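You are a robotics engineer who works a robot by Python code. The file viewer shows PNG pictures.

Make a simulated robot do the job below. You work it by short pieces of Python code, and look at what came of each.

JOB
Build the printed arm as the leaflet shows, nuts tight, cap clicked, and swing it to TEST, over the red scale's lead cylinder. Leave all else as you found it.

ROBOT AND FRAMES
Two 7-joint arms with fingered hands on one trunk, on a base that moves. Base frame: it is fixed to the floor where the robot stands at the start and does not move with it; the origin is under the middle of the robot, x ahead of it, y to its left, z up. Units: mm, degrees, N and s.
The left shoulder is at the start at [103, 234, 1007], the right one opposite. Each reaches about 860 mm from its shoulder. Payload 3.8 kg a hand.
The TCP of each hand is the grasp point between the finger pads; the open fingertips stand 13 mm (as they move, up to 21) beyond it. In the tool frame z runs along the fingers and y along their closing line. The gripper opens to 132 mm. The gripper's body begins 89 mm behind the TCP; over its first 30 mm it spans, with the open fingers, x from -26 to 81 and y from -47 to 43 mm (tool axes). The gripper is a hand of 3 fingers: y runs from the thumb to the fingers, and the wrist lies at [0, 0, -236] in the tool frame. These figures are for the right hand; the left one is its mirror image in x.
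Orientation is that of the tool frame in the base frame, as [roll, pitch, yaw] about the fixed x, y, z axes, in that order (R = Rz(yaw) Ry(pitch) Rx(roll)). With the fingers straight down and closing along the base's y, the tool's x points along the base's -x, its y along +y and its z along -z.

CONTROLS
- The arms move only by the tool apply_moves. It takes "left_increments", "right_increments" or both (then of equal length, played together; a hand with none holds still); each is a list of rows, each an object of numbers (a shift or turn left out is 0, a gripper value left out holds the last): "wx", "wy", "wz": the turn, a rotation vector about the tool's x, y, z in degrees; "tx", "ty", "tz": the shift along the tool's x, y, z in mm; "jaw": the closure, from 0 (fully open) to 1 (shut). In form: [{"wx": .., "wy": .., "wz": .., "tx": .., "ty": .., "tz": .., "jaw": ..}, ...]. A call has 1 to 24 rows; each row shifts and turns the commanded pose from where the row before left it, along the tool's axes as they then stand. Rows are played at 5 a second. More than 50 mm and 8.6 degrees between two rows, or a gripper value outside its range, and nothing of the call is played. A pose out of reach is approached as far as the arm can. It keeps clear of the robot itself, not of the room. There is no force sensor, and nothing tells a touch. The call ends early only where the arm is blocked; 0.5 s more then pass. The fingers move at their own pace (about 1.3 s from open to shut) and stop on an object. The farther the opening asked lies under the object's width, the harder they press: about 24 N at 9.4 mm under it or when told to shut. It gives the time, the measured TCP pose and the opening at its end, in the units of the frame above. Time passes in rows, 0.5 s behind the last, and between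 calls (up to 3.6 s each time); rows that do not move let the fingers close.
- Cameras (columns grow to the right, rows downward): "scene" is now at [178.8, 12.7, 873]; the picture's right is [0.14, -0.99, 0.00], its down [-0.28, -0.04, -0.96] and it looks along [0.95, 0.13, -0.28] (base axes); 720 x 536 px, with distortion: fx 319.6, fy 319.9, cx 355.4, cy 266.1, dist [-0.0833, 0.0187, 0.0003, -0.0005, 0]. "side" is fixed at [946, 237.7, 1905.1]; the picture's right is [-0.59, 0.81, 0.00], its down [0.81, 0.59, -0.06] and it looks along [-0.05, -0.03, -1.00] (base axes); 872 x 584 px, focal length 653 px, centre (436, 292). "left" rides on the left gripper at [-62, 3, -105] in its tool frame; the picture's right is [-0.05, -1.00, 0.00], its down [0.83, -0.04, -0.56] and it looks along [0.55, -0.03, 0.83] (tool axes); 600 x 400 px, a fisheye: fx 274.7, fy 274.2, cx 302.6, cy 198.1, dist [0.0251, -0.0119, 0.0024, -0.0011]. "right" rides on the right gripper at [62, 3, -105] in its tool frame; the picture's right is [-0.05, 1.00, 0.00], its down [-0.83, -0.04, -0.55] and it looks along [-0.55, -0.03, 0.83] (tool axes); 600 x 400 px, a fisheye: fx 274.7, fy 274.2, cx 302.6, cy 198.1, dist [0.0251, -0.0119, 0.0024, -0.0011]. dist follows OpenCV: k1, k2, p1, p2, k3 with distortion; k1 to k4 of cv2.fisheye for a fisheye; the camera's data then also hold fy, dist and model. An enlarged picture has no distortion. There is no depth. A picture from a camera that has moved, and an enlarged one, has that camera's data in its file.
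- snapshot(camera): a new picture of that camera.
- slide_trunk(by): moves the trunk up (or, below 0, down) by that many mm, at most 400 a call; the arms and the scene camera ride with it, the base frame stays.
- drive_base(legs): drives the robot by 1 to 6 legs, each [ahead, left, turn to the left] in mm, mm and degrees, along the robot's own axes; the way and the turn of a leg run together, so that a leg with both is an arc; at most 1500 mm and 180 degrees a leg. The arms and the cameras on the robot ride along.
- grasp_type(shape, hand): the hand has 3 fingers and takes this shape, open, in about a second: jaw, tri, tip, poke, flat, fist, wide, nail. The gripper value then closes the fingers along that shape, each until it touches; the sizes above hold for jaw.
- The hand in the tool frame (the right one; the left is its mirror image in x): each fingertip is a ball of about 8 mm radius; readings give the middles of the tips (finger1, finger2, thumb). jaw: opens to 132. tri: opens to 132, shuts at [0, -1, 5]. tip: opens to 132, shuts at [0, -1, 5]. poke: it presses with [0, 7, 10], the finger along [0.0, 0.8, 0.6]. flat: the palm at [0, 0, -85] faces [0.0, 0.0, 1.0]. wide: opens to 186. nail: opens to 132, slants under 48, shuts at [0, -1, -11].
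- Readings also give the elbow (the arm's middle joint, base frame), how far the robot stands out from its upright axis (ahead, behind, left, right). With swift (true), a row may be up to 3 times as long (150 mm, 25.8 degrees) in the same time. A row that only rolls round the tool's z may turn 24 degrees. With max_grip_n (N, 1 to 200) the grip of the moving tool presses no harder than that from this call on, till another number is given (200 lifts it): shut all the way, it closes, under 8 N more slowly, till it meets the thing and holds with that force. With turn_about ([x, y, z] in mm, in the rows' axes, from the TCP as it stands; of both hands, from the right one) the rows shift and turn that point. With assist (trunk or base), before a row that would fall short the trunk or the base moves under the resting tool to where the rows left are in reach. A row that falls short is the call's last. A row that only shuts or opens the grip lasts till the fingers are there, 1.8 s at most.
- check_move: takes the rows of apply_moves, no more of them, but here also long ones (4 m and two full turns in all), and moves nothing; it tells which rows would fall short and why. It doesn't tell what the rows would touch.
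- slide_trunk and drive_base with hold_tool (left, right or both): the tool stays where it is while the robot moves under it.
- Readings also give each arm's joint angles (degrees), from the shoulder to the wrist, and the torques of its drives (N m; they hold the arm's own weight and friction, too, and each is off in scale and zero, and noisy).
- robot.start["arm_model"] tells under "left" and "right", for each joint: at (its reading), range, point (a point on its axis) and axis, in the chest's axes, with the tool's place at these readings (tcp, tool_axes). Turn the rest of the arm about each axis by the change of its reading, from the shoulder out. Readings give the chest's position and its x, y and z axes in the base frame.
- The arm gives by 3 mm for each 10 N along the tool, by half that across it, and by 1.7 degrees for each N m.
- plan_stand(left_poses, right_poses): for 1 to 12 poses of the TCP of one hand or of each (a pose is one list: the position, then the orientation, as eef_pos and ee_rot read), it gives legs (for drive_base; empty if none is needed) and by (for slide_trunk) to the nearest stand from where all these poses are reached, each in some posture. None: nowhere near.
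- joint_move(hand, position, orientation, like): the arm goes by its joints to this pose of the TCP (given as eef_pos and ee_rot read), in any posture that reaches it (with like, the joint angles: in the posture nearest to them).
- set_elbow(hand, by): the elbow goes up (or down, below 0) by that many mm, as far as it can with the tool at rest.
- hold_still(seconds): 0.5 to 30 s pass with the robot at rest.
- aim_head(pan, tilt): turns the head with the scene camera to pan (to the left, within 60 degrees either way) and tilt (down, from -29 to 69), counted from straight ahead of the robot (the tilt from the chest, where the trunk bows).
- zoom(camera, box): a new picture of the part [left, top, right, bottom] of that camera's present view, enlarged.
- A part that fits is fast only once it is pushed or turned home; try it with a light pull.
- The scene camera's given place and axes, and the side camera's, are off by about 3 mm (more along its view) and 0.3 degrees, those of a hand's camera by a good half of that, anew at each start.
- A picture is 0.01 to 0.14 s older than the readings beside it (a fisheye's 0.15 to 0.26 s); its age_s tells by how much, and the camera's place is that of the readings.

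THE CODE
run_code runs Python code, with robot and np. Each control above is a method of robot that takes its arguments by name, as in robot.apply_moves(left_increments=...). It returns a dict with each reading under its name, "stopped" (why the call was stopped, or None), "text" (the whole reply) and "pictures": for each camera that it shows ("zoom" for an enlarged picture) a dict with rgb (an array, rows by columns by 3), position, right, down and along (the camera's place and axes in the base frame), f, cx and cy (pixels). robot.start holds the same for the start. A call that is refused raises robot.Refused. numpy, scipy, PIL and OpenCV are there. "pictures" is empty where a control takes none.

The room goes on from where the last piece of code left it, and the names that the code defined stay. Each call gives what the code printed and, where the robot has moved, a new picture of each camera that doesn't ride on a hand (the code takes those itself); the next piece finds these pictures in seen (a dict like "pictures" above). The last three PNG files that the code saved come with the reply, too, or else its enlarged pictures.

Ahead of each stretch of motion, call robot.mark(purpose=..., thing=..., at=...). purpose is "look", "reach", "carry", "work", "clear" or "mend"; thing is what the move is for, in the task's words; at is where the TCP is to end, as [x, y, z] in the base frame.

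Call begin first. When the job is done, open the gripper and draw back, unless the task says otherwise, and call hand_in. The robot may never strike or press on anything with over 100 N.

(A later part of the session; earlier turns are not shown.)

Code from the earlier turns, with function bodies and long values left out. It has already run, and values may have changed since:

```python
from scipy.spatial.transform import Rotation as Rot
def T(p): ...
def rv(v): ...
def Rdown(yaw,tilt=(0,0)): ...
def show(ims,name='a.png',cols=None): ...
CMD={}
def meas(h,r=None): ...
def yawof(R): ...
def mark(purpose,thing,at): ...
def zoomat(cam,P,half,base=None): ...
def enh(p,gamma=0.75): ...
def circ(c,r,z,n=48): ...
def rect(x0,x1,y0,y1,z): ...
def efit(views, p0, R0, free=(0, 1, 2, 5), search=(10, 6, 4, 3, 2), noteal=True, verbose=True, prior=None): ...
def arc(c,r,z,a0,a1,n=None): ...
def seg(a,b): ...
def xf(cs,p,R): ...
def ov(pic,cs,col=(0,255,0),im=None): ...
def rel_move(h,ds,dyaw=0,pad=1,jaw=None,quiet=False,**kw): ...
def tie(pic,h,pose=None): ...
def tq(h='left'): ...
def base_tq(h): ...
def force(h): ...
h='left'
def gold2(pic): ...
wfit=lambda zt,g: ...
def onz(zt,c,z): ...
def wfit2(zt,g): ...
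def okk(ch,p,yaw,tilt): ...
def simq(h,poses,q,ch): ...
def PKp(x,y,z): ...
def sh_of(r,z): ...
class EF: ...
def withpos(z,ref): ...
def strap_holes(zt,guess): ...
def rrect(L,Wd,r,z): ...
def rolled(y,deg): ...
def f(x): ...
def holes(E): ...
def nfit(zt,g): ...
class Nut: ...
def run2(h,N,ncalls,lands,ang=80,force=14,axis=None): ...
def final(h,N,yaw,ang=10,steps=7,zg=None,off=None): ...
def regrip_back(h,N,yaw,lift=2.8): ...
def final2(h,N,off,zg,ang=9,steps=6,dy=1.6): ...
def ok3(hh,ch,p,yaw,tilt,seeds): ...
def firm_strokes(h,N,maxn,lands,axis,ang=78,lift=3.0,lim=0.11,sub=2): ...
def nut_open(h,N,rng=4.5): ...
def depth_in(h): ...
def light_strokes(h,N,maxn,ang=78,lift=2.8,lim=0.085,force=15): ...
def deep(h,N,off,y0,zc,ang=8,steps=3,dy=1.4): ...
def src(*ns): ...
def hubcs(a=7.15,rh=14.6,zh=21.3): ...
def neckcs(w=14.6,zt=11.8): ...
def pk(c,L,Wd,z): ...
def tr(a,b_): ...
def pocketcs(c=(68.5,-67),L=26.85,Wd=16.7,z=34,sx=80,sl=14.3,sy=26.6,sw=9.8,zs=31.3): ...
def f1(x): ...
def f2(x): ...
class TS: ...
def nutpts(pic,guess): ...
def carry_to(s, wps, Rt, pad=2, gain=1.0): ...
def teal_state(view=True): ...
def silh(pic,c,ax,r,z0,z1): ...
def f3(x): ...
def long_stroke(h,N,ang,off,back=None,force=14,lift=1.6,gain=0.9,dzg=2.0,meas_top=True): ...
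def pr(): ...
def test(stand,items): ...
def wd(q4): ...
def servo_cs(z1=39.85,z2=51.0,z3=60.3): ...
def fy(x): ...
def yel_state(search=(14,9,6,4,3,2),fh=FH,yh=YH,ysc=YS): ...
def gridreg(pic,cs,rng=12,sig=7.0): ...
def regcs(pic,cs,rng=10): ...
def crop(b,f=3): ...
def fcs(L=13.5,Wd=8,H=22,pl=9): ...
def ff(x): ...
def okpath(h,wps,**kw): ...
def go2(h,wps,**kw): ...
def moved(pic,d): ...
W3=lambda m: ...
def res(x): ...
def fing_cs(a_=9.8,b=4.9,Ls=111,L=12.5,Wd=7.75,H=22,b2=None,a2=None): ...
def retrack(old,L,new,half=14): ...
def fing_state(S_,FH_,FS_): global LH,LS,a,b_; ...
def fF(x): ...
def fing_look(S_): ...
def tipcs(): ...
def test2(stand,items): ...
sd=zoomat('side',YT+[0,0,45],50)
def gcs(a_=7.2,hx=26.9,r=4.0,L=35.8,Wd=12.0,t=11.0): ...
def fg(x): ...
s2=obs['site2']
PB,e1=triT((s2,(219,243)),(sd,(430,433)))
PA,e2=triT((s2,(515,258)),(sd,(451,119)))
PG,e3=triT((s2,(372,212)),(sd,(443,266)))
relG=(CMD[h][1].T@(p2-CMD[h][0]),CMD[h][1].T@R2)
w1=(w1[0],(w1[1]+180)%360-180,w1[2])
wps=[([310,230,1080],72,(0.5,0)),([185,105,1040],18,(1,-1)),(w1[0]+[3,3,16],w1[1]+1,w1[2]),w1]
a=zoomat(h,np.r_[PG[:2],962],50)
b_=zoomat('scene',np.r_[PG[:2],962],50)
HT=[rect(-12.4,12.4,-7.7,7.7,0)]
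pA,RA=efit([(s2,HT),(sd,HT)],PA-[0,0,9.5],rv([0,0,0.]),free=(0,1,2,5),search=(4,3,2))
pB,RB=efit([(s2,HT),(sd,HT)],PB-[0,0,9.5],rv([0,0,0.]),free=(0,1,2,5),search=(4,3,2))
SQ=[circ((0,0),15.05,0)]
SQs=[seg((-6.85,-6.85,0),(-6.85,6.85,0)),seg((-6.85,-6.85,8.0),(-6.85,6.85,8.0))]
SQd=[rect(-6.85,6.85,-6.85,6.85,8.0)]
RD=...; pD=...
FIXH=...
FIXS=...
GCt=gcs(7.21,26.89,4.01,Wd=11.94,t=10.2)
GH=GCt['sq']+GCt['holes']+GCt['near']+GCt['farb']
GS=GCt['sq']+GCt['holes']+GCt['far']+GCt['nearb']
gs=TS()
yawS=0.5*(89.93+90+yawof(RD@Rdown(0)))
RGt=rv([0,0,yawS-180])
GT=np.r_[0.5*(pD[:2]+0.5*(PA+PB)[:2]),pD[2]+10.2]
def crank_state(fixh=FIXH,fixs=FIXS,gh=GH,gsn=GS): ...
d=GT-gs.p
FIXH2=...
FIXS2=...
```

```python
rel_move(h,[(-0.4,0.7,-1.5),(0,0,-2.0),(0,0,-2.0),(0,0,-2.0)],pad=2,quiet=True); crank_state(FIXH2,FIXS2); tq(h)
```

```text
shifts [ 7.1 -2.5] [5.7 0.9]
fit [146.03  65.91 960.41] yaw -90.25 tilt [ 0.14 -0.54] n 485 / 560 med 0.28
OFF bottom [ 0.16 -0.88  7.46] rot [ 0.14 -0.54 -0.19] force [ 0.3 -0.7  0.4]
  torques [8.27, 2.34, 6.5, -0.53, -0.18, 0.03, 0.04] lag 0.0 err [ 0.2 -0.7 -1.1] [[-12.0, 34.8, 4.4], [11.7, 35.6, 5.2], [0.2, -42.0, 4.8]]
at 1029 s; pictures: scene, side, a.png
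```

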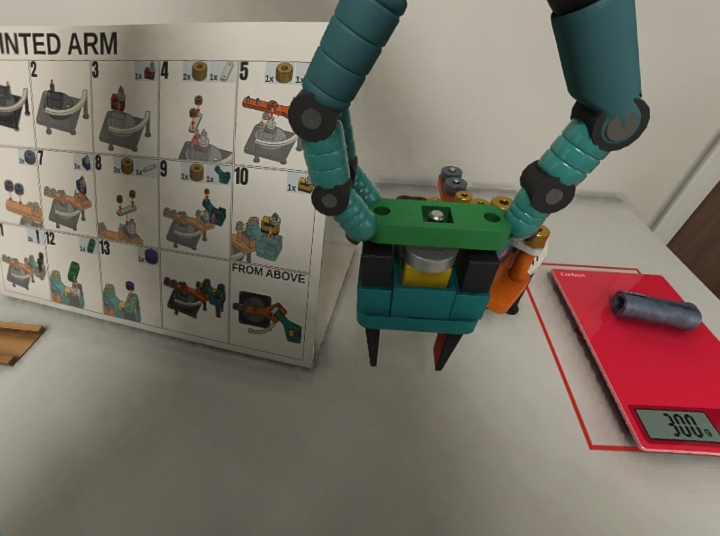

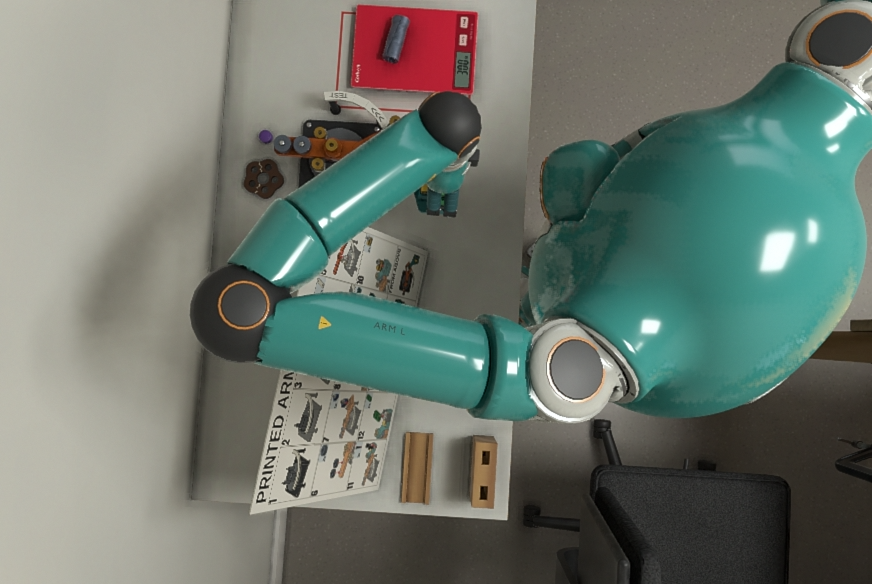

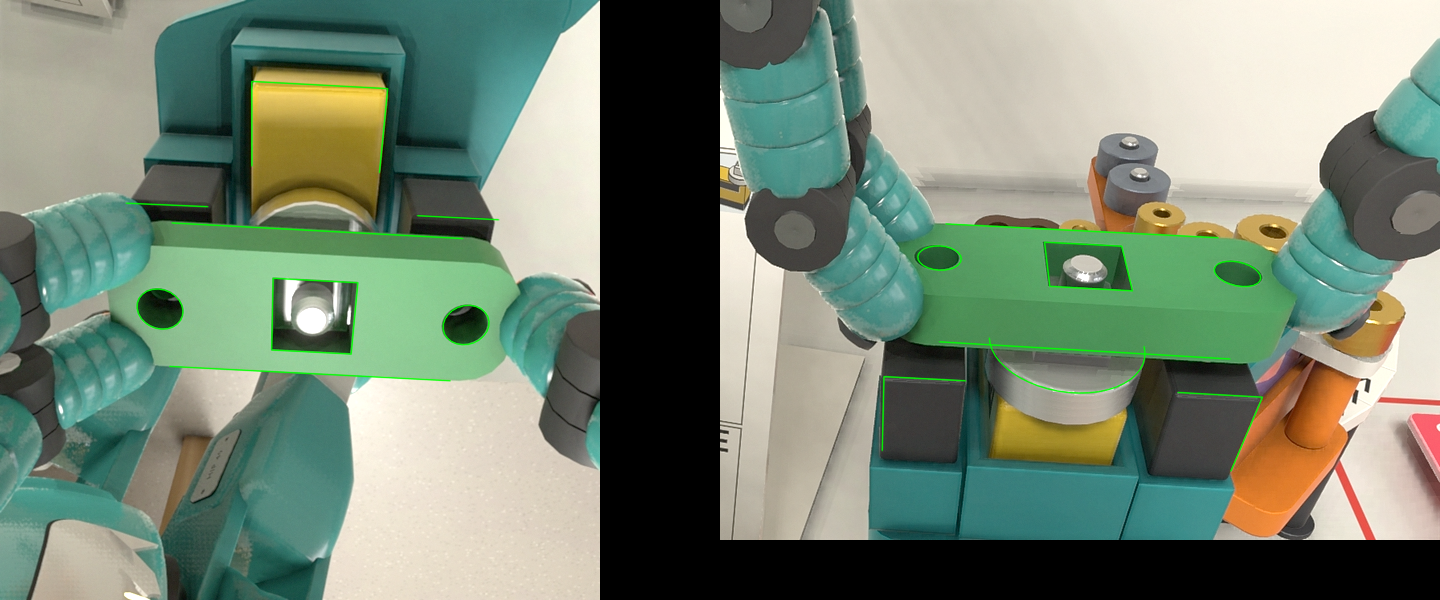

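```python
rel_move(h,[(0,0.8,-2.0),(0,0.1,-2.2),(0,0,-2.0),(0,0,-1.6)],pad=2,quiet=True)
FIXH3=FIXH2[2:]; FIXS3=FIXS2[2:4]+xf([arc((0,0),15.05,-7.0,130,230)],pD,RD)
crank_state(FIXH3,FIXS3); tq(h)
```

```text
shifts [4.6 1. ] [1.8 9.4]
fit [146.84  66.46 954.27] yaw -90.17 tilt [ 0.08 -0.97] n 490 / 560 med 0.37
OFF bottom [ 1.05 -0.33  1.32] rot [ 0.08 -0.97 -0.11] force [-0.  -0.8 -0.8]
  torques [8.17, 1.82, 6.11, -0.62, -0.12, -0.02, 0.02] lag 0.0 err [ 0.1 -0.6  0.2] [[-12.0, 34.8, 4.4], [11.7, 35.6, 5.2], [0.2, -42.0, 4.8]]
at 1030 s; pictures: scene, side, a.png
```

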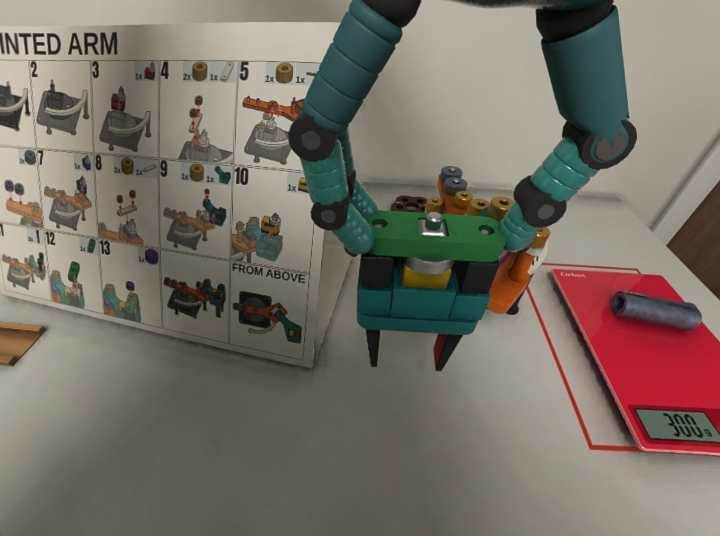

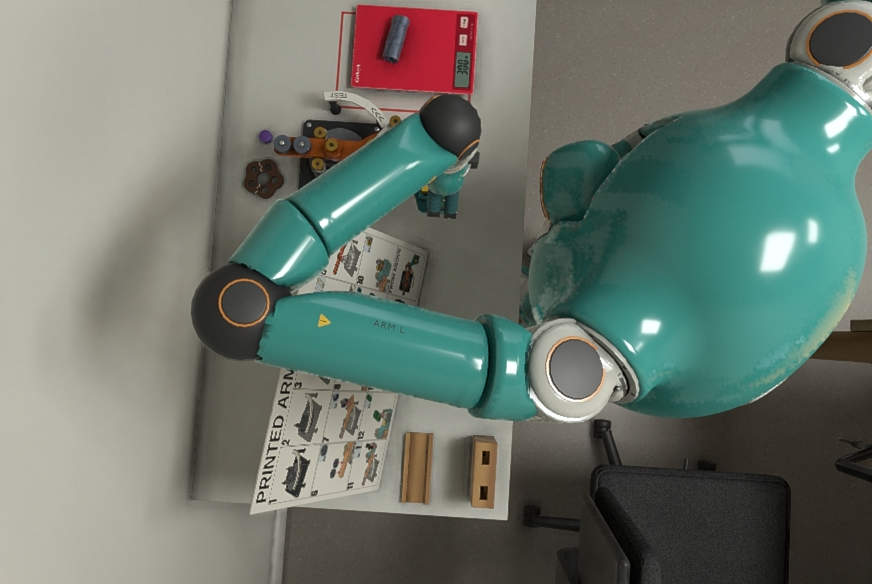

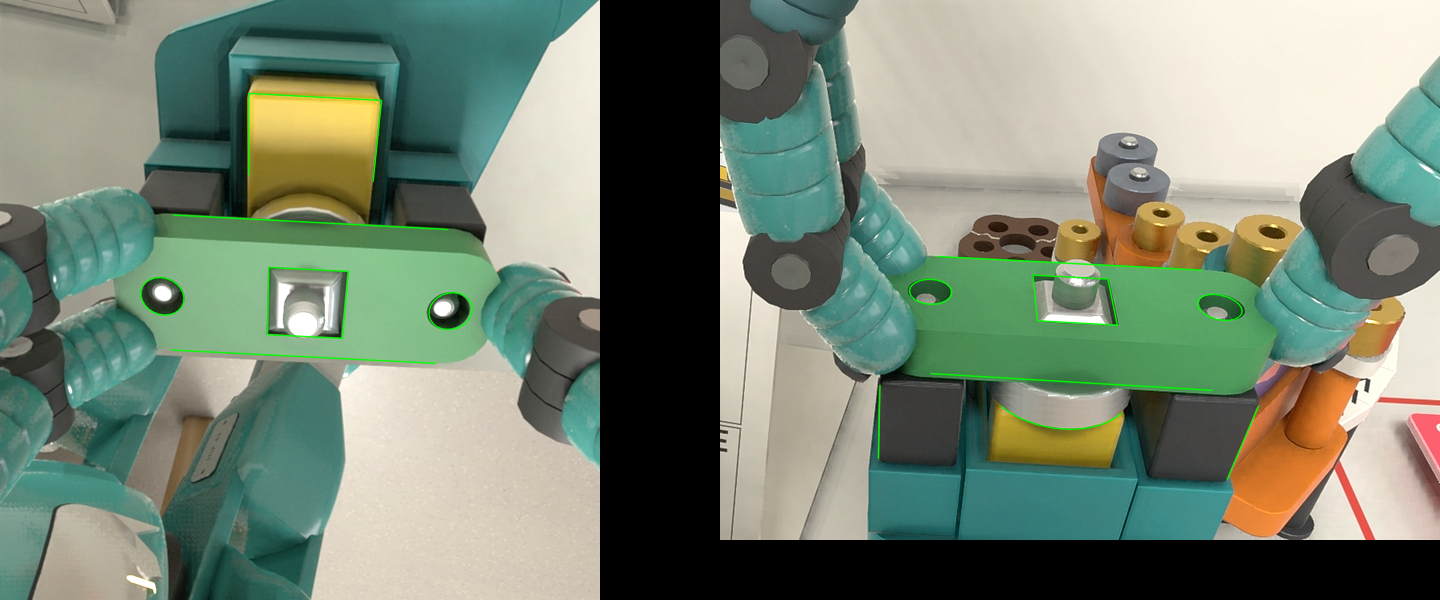

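View /workdir/runs/start0/leaf.png

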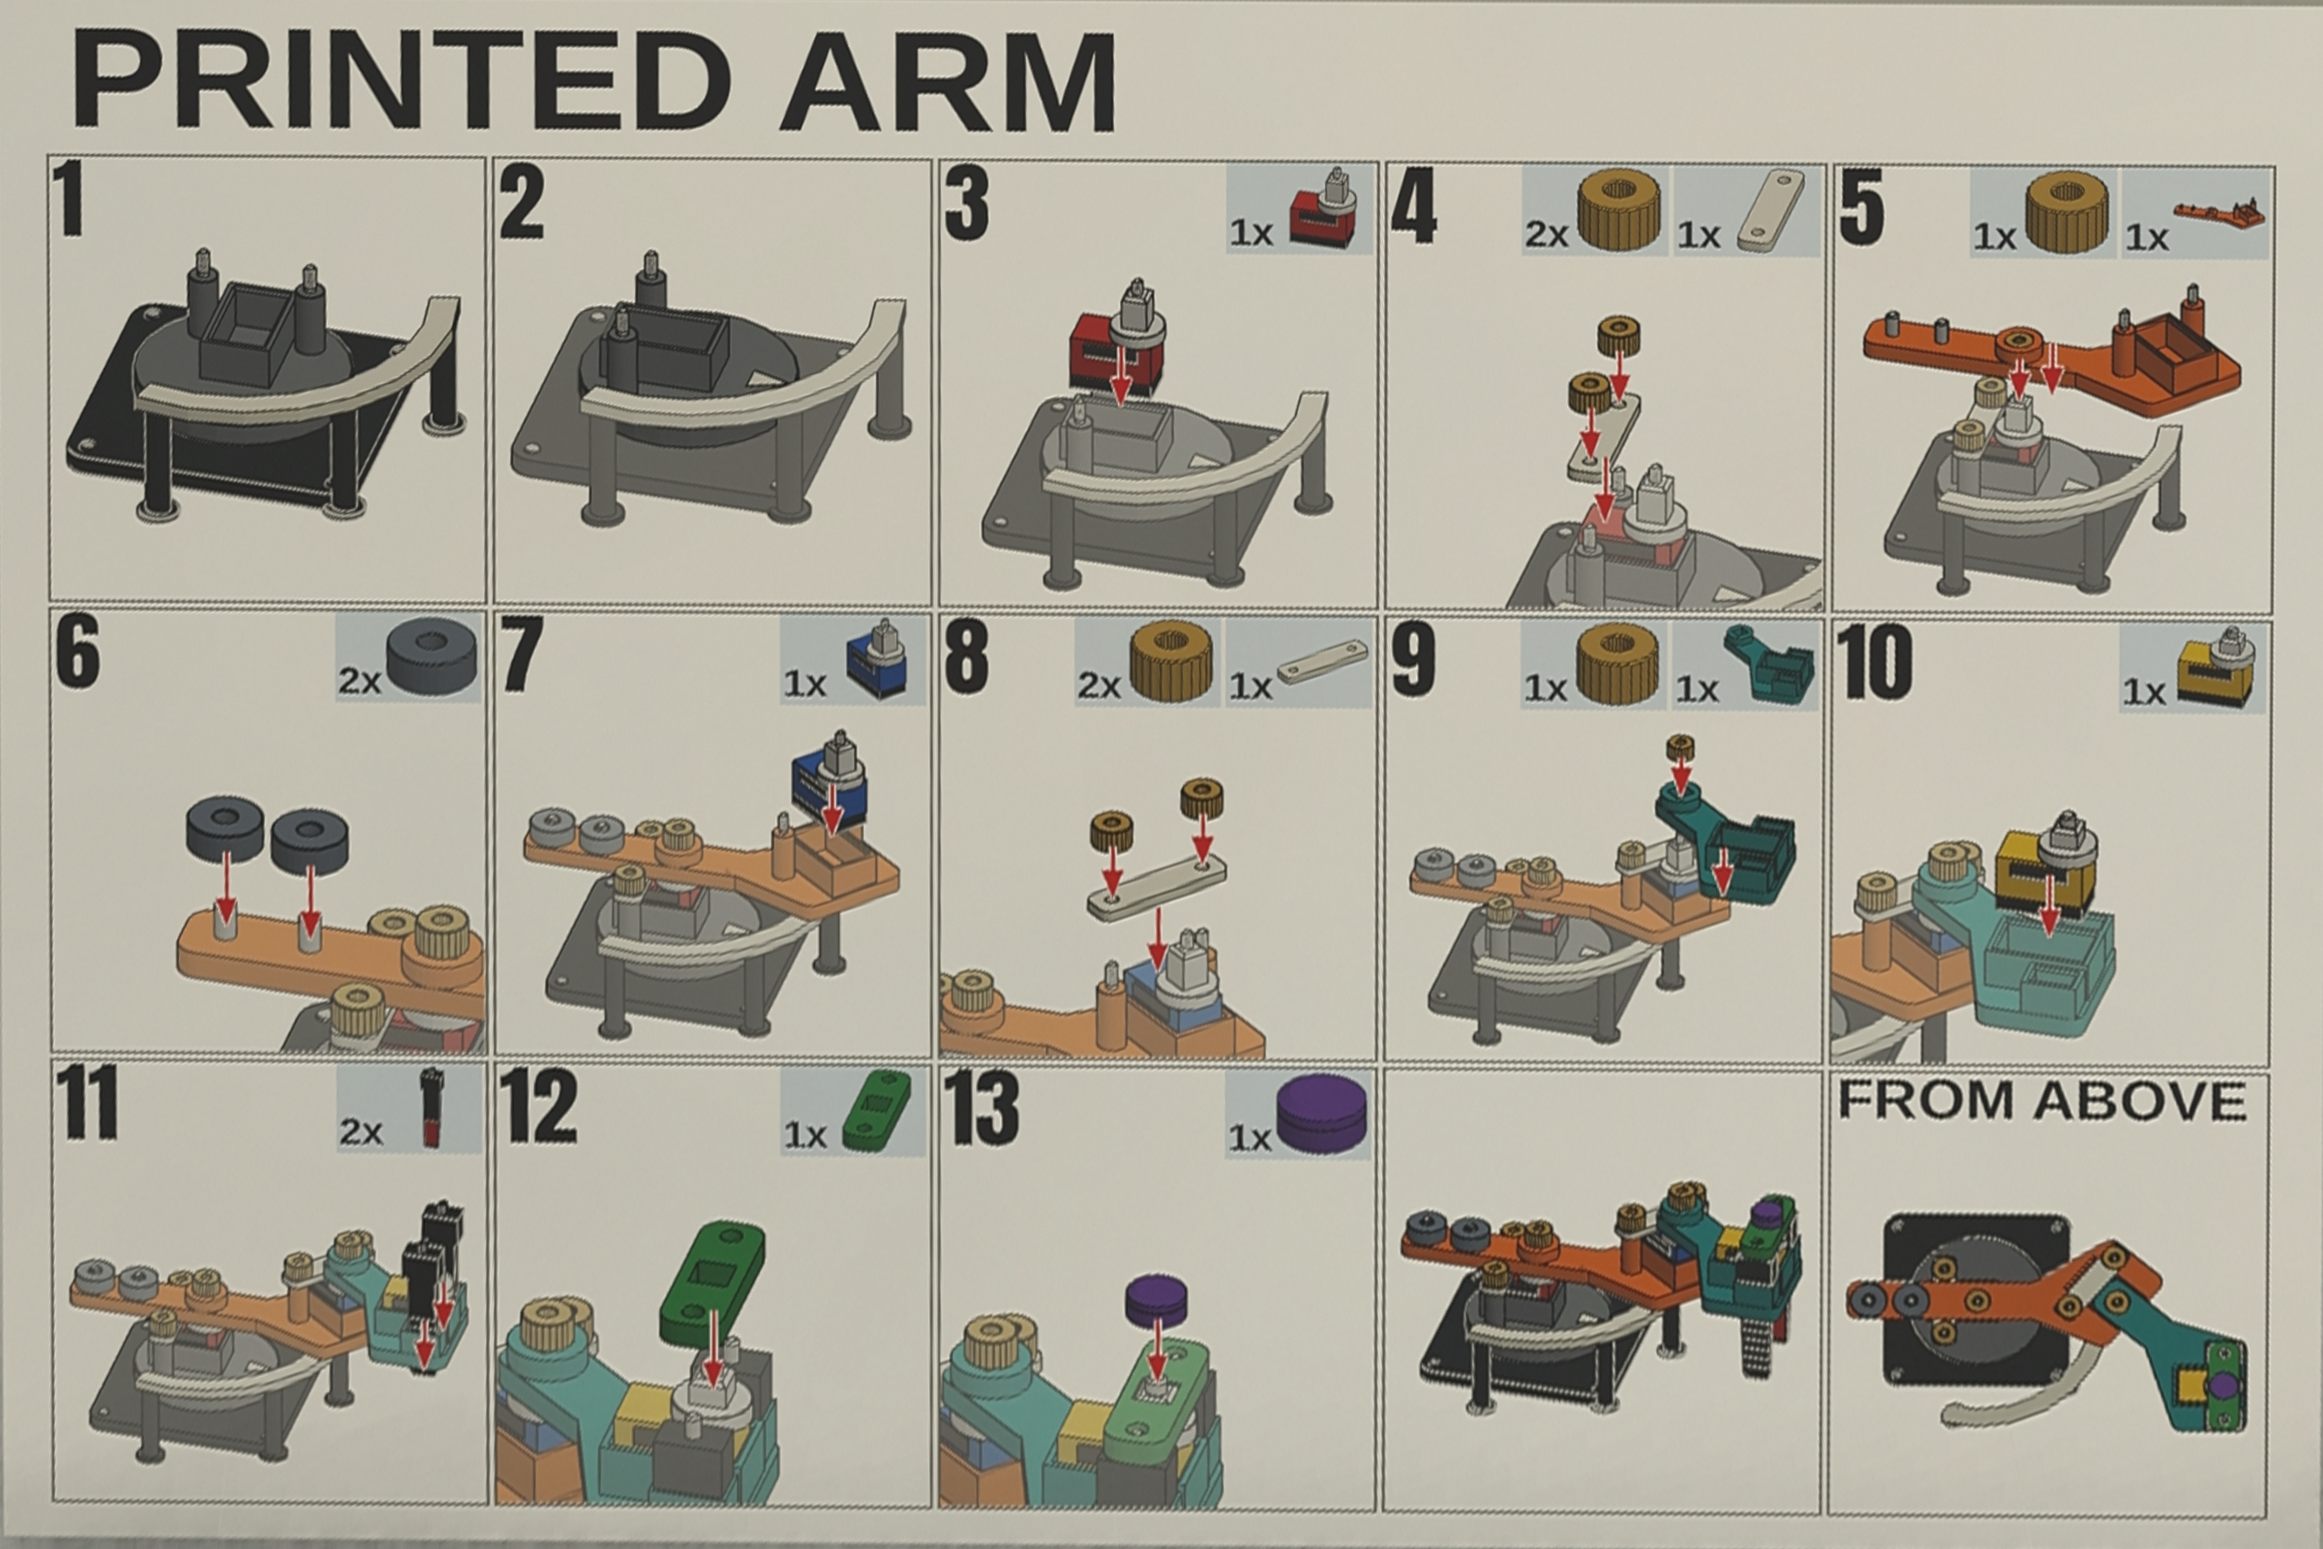

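```python
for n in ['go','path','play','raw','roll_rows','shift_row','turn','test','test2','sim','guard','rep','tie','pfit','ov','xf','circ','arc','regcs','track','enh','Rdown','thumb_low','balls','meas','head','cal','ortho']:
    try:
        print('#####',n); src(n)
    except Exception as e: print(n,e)
a=zoomat(h,np.r_[PG[:2],953],48); b_=zoomat('scene',np.r_[PG[:2],950],48); c_=zoomat('side',np.r_[PG[:2],950],70)
show([a['rgb'],b_['rgb'],c_['rgb']],'a.png',cols=2)
print(a['rgb'].shape)
```

```text
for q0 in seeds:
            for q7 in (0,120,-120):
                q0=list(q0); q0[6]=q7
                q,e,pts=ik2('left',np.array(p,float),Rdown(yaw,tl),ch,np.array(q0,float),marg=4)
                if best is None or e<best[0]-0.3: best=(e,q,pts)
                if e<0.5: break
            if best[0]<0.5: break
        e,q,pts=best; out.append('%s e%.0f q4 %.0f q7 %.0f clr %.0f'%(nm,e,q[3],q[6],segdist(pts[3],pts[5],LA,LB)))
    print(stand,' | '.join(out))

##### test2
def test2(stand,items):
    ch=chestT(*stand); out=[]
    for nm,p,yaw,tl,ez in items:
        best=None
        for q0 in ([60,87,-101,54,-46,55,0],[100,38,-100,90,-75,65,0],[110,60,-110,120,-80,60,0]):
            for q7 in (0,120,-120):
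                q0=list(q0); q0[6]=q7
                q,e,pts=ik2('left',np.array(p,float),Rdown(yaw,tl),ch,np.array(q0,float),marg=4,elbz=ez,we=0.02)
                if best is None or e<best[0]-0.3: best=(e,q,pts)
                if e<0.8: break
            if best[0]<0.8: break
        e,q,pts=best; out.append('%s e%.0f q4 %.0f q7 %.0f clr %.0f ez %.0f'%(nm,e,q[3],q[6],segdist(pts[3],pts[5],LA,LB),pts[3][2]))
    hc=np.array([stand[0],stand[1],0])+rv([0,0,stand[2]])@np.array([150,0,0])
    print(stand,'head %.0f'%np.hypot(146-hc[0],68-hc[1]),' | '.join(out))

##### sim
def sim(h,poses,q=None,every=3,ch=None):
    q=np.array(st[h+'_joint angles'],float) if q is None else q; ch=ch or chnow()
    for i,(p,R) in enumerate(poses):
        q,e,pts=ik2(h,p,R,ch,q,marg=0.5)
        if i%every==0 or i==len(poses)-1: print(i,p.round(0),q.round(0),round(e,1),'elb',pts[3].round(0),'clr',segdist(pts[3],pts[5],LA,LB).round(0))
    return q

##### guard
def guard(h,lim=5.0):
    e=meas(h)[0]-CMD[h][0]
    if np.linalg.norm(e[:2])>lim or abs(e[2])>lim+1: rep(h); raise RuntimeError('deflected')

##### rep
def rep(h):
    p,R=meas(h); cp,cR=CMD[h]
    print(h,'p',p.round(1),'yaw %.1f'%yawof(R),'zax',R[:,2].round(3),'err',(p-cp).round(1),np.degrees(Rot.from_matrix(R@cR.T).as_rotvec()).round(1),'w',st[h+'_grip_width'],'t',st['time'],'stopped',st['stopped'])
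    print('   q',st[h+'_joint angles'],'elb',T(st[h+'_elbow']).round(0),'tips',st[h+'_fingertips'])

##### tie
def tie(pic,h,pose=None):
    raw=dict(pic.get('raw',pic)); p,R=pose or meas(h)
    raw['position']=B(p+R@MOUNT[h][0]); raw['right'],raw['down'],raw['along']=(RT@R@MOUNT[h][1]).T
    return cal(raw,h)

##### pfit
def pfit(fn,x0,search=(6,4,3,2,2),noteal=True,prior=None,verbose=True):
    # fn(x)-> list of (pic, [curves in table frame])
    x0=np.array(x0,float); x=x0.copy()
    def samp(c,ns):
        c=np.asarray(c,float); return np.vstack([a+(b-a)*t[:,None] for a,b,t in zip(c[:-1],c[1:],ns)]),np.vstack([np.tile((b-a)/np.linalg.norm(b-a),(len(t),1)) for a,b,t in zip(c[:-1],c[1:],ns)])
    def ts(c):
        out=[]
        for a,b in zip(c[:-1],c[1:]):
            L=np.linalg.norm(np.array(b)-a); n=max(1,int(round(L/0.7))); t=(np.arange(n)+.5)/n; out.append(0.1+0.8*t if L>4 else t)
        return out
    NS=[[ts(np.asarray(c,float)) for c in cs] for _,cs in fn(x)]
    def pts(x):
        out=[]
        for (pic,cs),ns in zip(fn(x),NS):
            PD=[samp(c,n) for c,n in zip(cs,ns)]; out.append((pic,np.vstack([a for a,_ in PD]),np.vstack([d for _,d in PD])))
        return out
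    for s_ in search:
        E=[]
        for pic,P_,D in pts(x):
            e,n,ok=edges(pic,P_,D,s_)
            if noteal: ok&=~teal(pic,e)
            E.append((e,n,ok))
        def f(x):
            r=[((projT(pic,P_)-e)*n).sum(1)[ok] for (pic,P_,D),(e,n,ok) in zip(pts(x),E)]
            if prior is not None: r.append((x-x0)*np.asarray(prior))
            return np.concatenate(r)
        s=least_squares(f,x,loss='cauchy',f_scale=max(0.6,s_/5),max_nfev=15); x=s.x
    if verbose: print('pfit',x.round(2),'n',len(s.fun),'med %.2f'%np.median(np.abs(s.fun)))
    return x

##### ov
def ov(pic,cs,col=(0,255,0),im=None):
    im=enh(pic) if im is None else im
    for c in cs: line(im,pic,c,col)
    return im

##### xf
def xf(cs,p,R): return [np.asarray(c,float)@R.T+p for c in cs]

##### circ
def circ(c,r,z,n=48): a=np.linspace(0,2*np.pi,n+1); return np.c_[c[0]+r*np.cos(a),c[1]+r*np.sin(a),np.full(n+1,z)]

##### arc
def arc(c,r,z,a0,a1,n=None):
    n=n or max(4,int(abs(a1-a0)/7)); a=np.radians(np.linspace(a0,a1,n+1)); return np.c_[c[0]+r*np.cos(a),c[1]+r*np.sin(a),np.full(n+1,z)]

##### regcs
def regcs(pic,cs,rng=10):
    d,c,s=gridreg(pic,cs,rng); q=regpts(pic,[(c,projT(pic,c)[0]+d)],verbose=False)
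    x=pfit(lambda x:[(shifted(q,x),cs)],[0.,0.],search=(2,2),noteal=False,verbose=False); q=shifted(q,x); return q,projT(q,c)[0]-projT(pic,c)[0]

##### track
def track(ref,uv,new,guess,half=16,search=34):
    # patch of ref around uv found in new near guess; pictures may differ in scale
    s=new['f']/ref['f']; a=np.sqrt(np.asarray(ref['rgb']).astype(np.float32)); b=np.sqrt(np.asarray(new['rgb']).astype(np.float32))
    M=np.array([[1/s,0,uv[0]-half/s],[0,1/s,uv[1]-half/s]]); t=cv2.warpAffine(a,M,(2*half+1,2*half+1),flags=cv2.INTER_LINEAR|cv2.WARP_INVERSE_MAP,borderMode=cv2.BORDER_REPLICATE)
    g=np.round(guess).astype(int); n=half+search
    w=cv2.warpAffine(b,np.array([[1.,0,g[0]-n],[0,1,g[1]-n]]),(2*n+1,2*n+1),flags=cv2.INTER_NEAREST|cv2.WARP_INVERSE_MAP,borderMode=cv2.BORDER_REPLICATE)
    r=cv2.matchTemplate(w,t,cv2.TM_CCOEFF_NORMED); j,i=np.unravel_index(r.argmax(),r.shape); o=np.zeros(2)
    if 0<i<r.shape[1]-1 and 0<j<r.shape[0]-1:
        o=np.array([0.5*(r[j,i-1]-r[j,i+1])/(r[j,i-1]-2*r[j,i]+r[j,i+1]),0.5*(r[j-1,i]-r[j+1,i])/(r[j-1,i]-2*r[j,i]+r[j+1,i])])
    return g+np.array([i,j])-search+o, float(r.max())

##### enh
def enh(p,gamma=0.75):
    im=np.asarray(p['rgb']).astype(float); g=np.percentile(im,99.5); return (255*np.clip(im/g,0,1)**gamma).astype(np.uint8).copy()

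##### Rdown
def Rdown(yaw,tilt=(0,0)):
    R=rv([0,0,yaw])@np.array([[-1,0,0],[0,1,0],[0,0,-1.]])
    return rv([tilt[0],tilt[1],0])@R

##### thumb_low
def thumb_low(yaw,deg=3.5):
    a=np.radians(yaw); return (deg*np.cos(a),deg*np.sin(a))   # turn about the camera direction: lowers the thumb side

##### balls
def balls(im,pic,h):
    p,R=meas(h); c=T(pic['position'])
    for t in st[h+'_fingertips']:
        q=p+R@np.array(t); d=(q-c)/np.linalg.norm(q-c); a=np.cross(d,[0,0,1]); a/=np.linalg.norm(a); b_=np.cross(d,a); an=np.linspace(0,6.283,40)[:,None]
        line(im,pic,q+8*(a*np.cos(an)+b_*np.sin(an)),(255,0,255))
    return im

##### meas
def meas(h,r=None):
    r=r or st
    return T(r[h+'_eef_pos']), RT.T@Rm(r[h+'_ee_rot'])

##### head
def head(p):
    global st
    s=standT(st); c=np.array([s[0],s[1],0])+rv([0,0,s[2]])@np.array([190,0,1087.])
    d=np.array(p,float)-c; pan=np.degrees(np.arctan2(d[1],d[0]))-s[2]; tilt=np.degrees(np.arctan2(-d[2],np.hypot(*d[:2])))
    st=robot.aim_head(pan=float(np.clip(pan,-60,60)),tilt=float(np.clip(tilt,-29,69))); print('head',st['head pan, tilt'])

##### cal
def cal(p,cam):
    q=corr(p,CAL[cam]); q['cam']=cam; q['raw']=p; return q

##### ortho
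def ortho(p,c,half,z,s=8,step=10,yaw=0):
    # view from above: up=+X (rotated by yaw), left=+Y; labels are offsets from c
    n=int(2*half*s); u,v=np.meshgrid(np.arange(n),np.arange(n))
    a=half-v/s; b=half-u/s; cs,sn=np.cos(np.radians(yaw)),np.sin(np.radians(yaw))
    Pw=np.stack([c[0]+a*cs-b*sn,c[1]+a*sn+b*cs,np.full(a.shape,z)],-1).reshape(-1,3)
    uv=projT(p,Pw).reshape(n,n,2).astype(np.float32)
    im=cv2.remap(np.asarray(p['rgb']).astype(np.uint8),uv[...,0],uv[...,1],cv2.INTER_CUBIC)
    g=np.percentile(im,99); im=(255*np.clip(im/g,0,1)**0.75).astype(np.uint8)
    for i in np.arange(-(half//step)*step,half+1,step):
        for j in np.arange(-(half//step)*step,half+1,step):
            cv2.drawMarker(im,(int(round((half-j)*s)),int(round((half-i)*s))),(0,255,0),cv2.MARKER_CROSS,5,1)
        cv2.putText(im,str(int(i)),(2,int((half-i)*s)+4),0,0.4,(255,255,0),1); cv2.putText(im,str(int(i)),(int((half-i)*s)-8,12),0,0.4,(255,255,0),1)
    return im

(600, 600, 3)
at 1030 s; pictures: a.png
```

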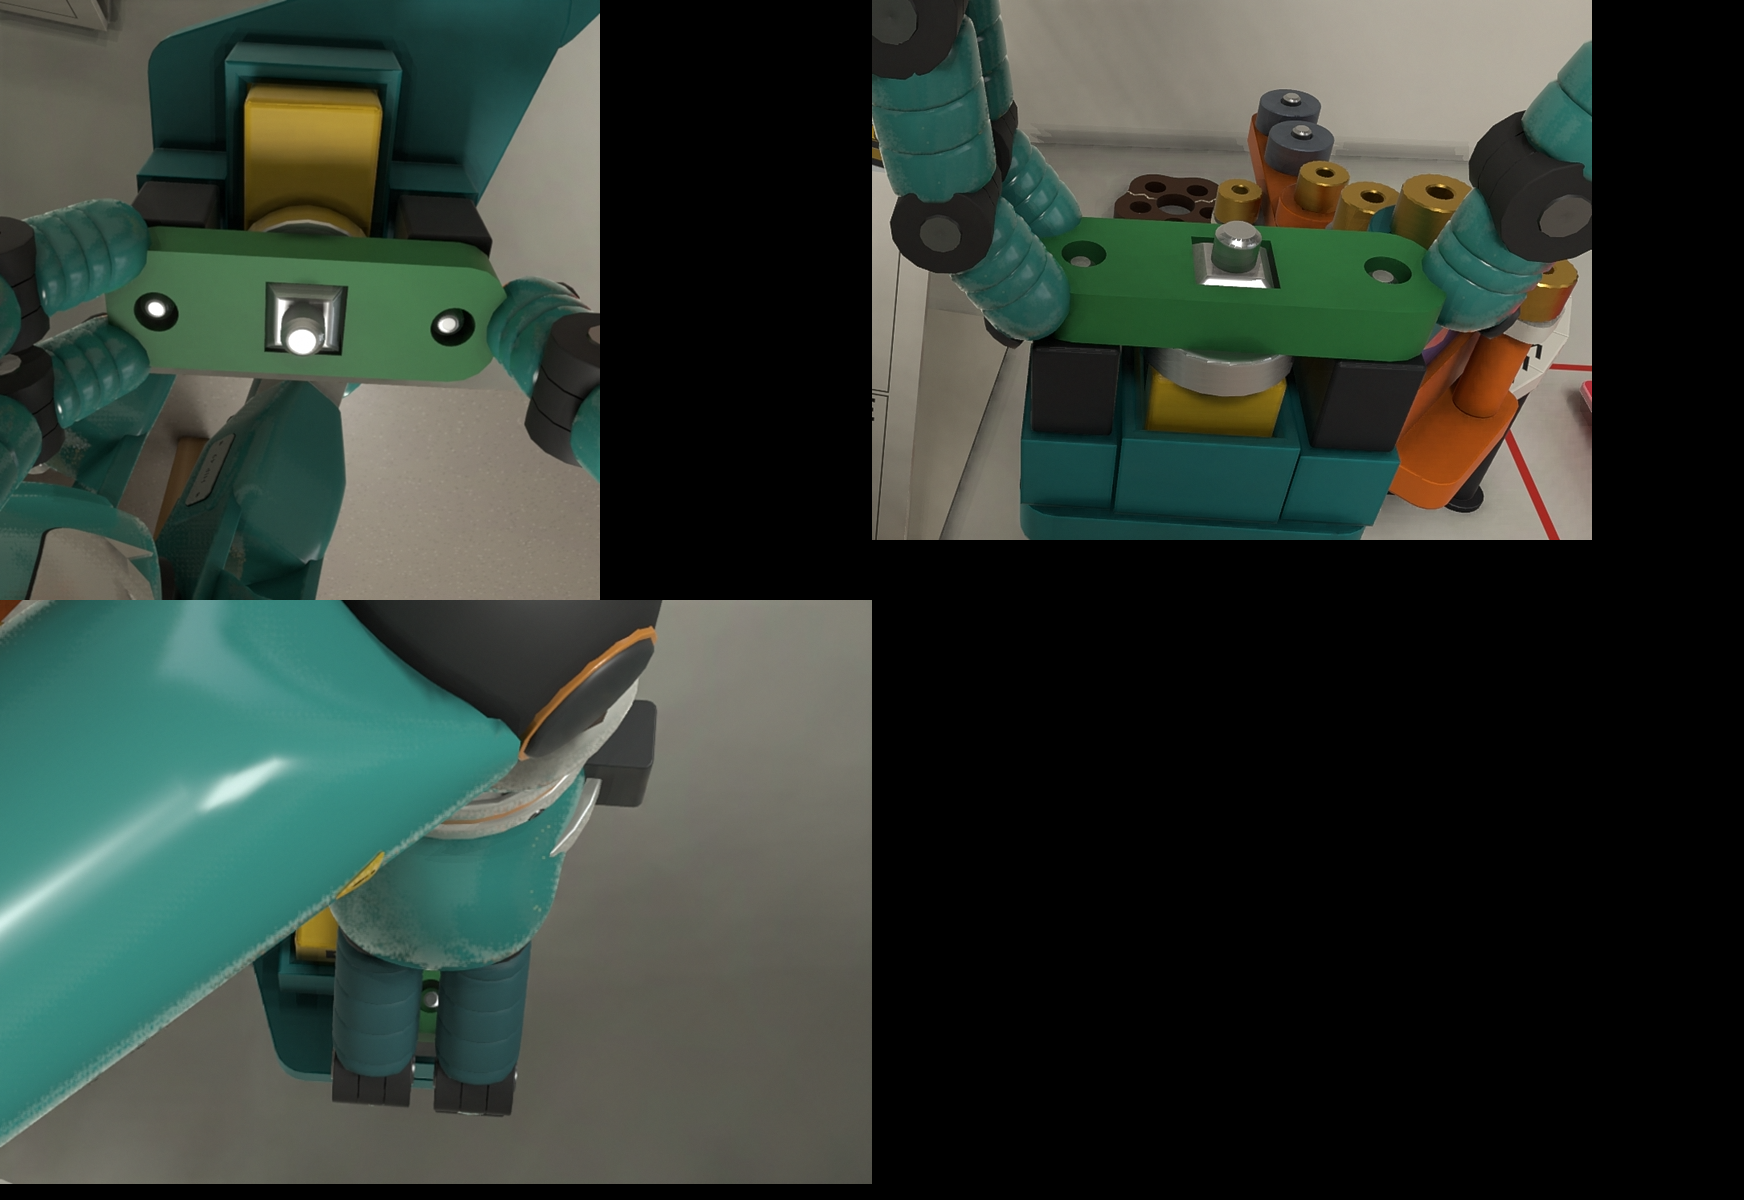

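```python
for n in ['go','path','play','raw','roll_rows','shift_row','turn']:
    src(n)
mark('work','green crank',CMD[h][0]+[0,0,-1.5])
print(force(h).round(1))
rel_move(h,[(0,0,-0.8),(0,0,-0.7)],pad=2); print(force(h).round(1))
crank_state(FIXH3,FIXS3)
```

```text
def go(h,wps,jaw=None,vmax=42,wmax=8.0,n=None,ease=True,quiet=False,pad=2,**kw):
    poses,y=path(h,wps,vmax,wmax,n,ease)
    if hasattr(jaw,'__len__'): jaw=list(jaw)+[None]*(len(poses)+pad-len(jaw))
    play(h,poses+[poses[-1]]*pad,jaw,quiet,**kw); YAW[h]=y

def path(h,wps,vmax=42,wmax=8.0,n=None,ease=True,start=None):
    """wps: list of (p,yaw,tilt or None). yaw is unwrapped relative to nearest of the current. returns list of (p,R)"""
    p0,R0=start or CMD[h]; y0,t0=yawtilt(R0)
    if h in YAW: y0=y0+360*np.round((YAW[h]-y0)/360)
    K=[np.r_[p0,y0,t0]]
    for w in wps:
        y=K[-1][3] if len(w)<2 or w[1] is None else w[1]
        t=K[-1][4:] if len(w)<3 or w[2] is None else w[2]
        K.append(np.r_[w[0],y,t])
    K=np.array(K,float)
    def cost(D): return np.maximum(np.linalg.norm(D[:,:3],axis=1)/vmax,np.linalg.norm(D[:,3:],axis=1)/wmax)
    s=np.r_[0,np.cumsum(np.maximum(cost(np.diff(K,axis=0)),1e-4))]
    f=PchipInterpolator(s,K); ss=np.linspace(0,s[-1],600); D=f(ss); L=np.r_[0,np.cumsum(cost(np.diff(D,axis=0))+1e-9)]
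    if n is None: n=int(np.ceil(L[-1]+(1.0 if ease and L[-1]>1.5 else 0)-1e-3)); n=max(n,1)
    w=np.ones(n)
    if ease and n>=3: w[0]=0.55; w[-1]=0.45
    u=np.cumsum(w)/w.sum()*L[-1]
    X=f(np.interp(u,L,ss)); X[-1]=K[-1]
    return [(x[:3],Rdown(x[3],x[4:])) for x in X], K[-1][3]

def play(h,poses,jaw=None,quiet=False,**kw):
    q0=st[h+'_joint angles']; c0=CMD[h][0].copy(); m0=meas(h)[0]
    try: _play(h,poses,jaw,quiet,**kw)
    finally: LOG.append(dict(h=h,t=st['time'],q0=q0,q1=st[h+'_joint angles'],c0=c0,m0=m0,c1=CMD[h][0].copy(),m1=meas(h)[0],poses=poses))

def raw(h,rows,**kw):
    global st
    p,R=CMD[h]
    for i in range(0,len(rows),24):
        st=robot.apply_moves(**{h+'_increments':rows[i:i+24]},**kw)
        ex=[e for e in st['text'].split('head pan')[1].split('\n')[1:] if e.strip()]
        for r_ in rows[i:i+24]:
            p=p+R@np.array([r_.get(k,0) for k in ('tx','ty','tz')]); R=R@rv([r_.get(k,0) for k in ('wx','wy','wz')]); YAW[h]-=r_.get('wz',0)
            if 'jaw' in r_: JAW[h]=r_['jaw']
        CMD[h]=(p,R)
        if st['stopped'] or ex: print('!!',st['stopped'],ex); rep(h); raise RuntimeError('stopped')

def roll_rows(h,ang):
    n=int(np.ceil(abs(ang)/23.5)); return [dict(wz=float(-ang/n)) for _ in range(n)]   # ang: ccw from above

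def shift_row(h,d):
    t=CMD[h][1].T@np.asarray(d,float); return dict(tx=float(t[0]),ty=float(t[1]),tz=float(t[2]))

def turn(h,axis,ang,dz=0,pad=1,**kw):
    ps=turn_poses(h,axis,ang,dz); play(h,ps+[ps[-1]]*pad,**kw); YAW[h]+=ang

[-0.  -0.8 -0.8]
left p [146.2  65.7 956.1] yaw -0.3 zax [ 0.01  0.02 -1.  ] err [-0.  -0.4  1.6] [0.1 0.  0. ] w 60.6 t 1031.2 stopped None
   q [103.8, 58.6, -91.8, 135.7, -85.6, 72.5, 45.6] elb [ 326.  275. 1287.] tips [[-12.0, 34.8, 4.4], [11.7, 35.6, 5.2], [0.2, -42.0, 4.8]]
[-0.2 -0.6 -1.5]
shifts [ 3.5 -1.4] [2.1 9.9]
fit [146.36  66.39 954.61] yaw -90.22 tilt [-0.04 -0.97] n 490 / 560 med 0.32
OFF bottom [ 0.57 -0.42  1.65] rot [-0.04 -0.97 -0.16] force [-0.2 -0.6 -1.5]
at 1031 s; pictures: scene, side, a.png
```

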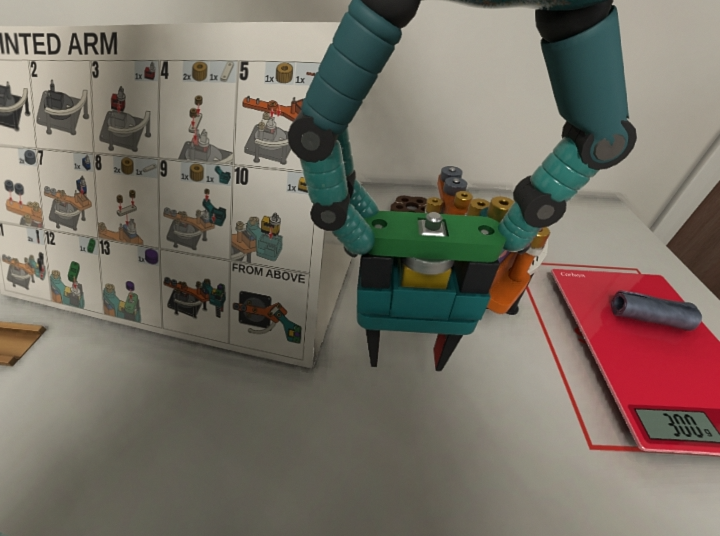

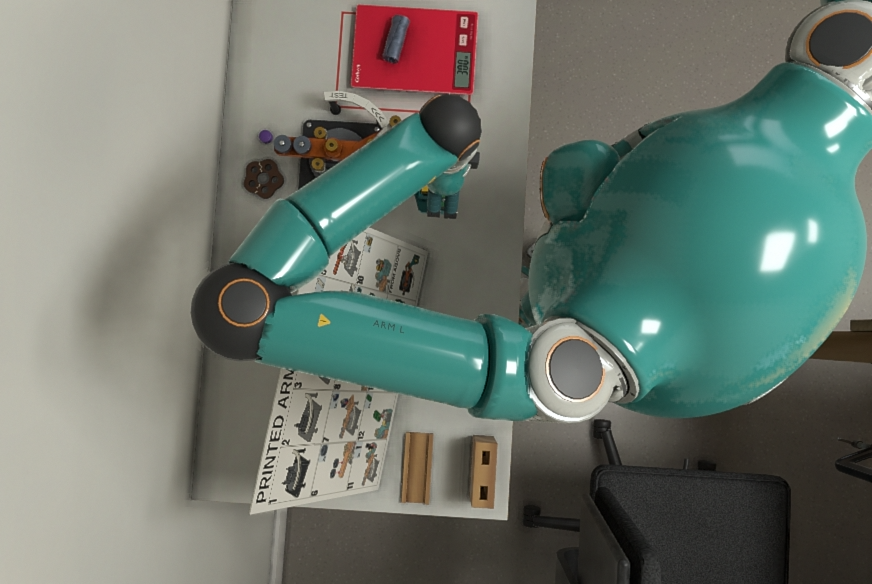

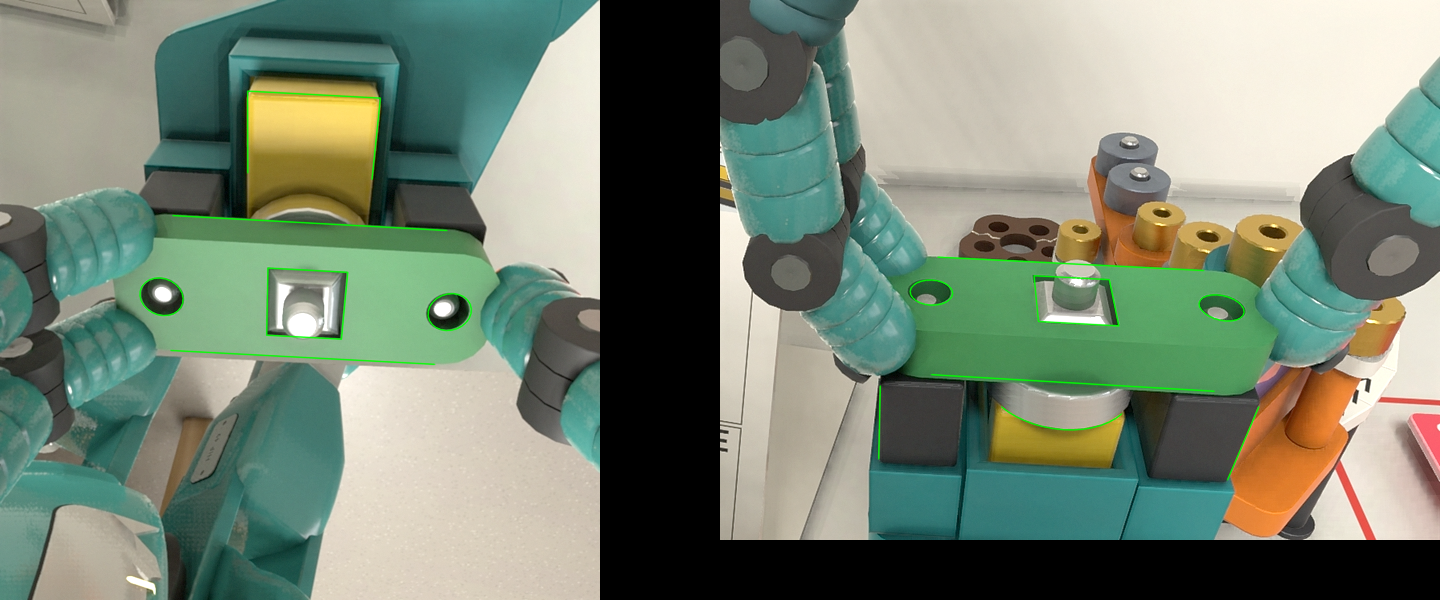

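```python
b0=zoomat('scene',np.r_[PG[:2],950],30); a0=zoomat(h,np.r_[PG[:2],953],30)
rel_move(h,[(0,0,-0.8),(0,0,-0.8)],pad=2); print(force(h).round(1))
b1=zoomat('scene',np.r_[PG[:2],950],30); a1=zoomat(h,np.r_[PG[:2],953],30)
show([enh(b0),enh(b1),enh(a0),enh(a1)],'a.png',cols=2)
```

```text
left p [145.7  64.5 954.3] yaw -0.3 zax [ 0.01  0.02 -1.  ] err [-0.6 -1.7  1.4] [0.1 0.  0. ] w 60.6 t 1032.1 stopped None
   q [103.7, 58.6, -91.8, 135.5, -85.6, 72.5, 45.5] elb [ 328.  280. 1283.] tips [[-12.0, 34.8, 4.4], [11.7, 35.6, 5.2], [0.2, -42.0, 4.8]]
[ 1.7 -1.6 -4.2]
at 1032 s; pictures: scene, side, a.png
```

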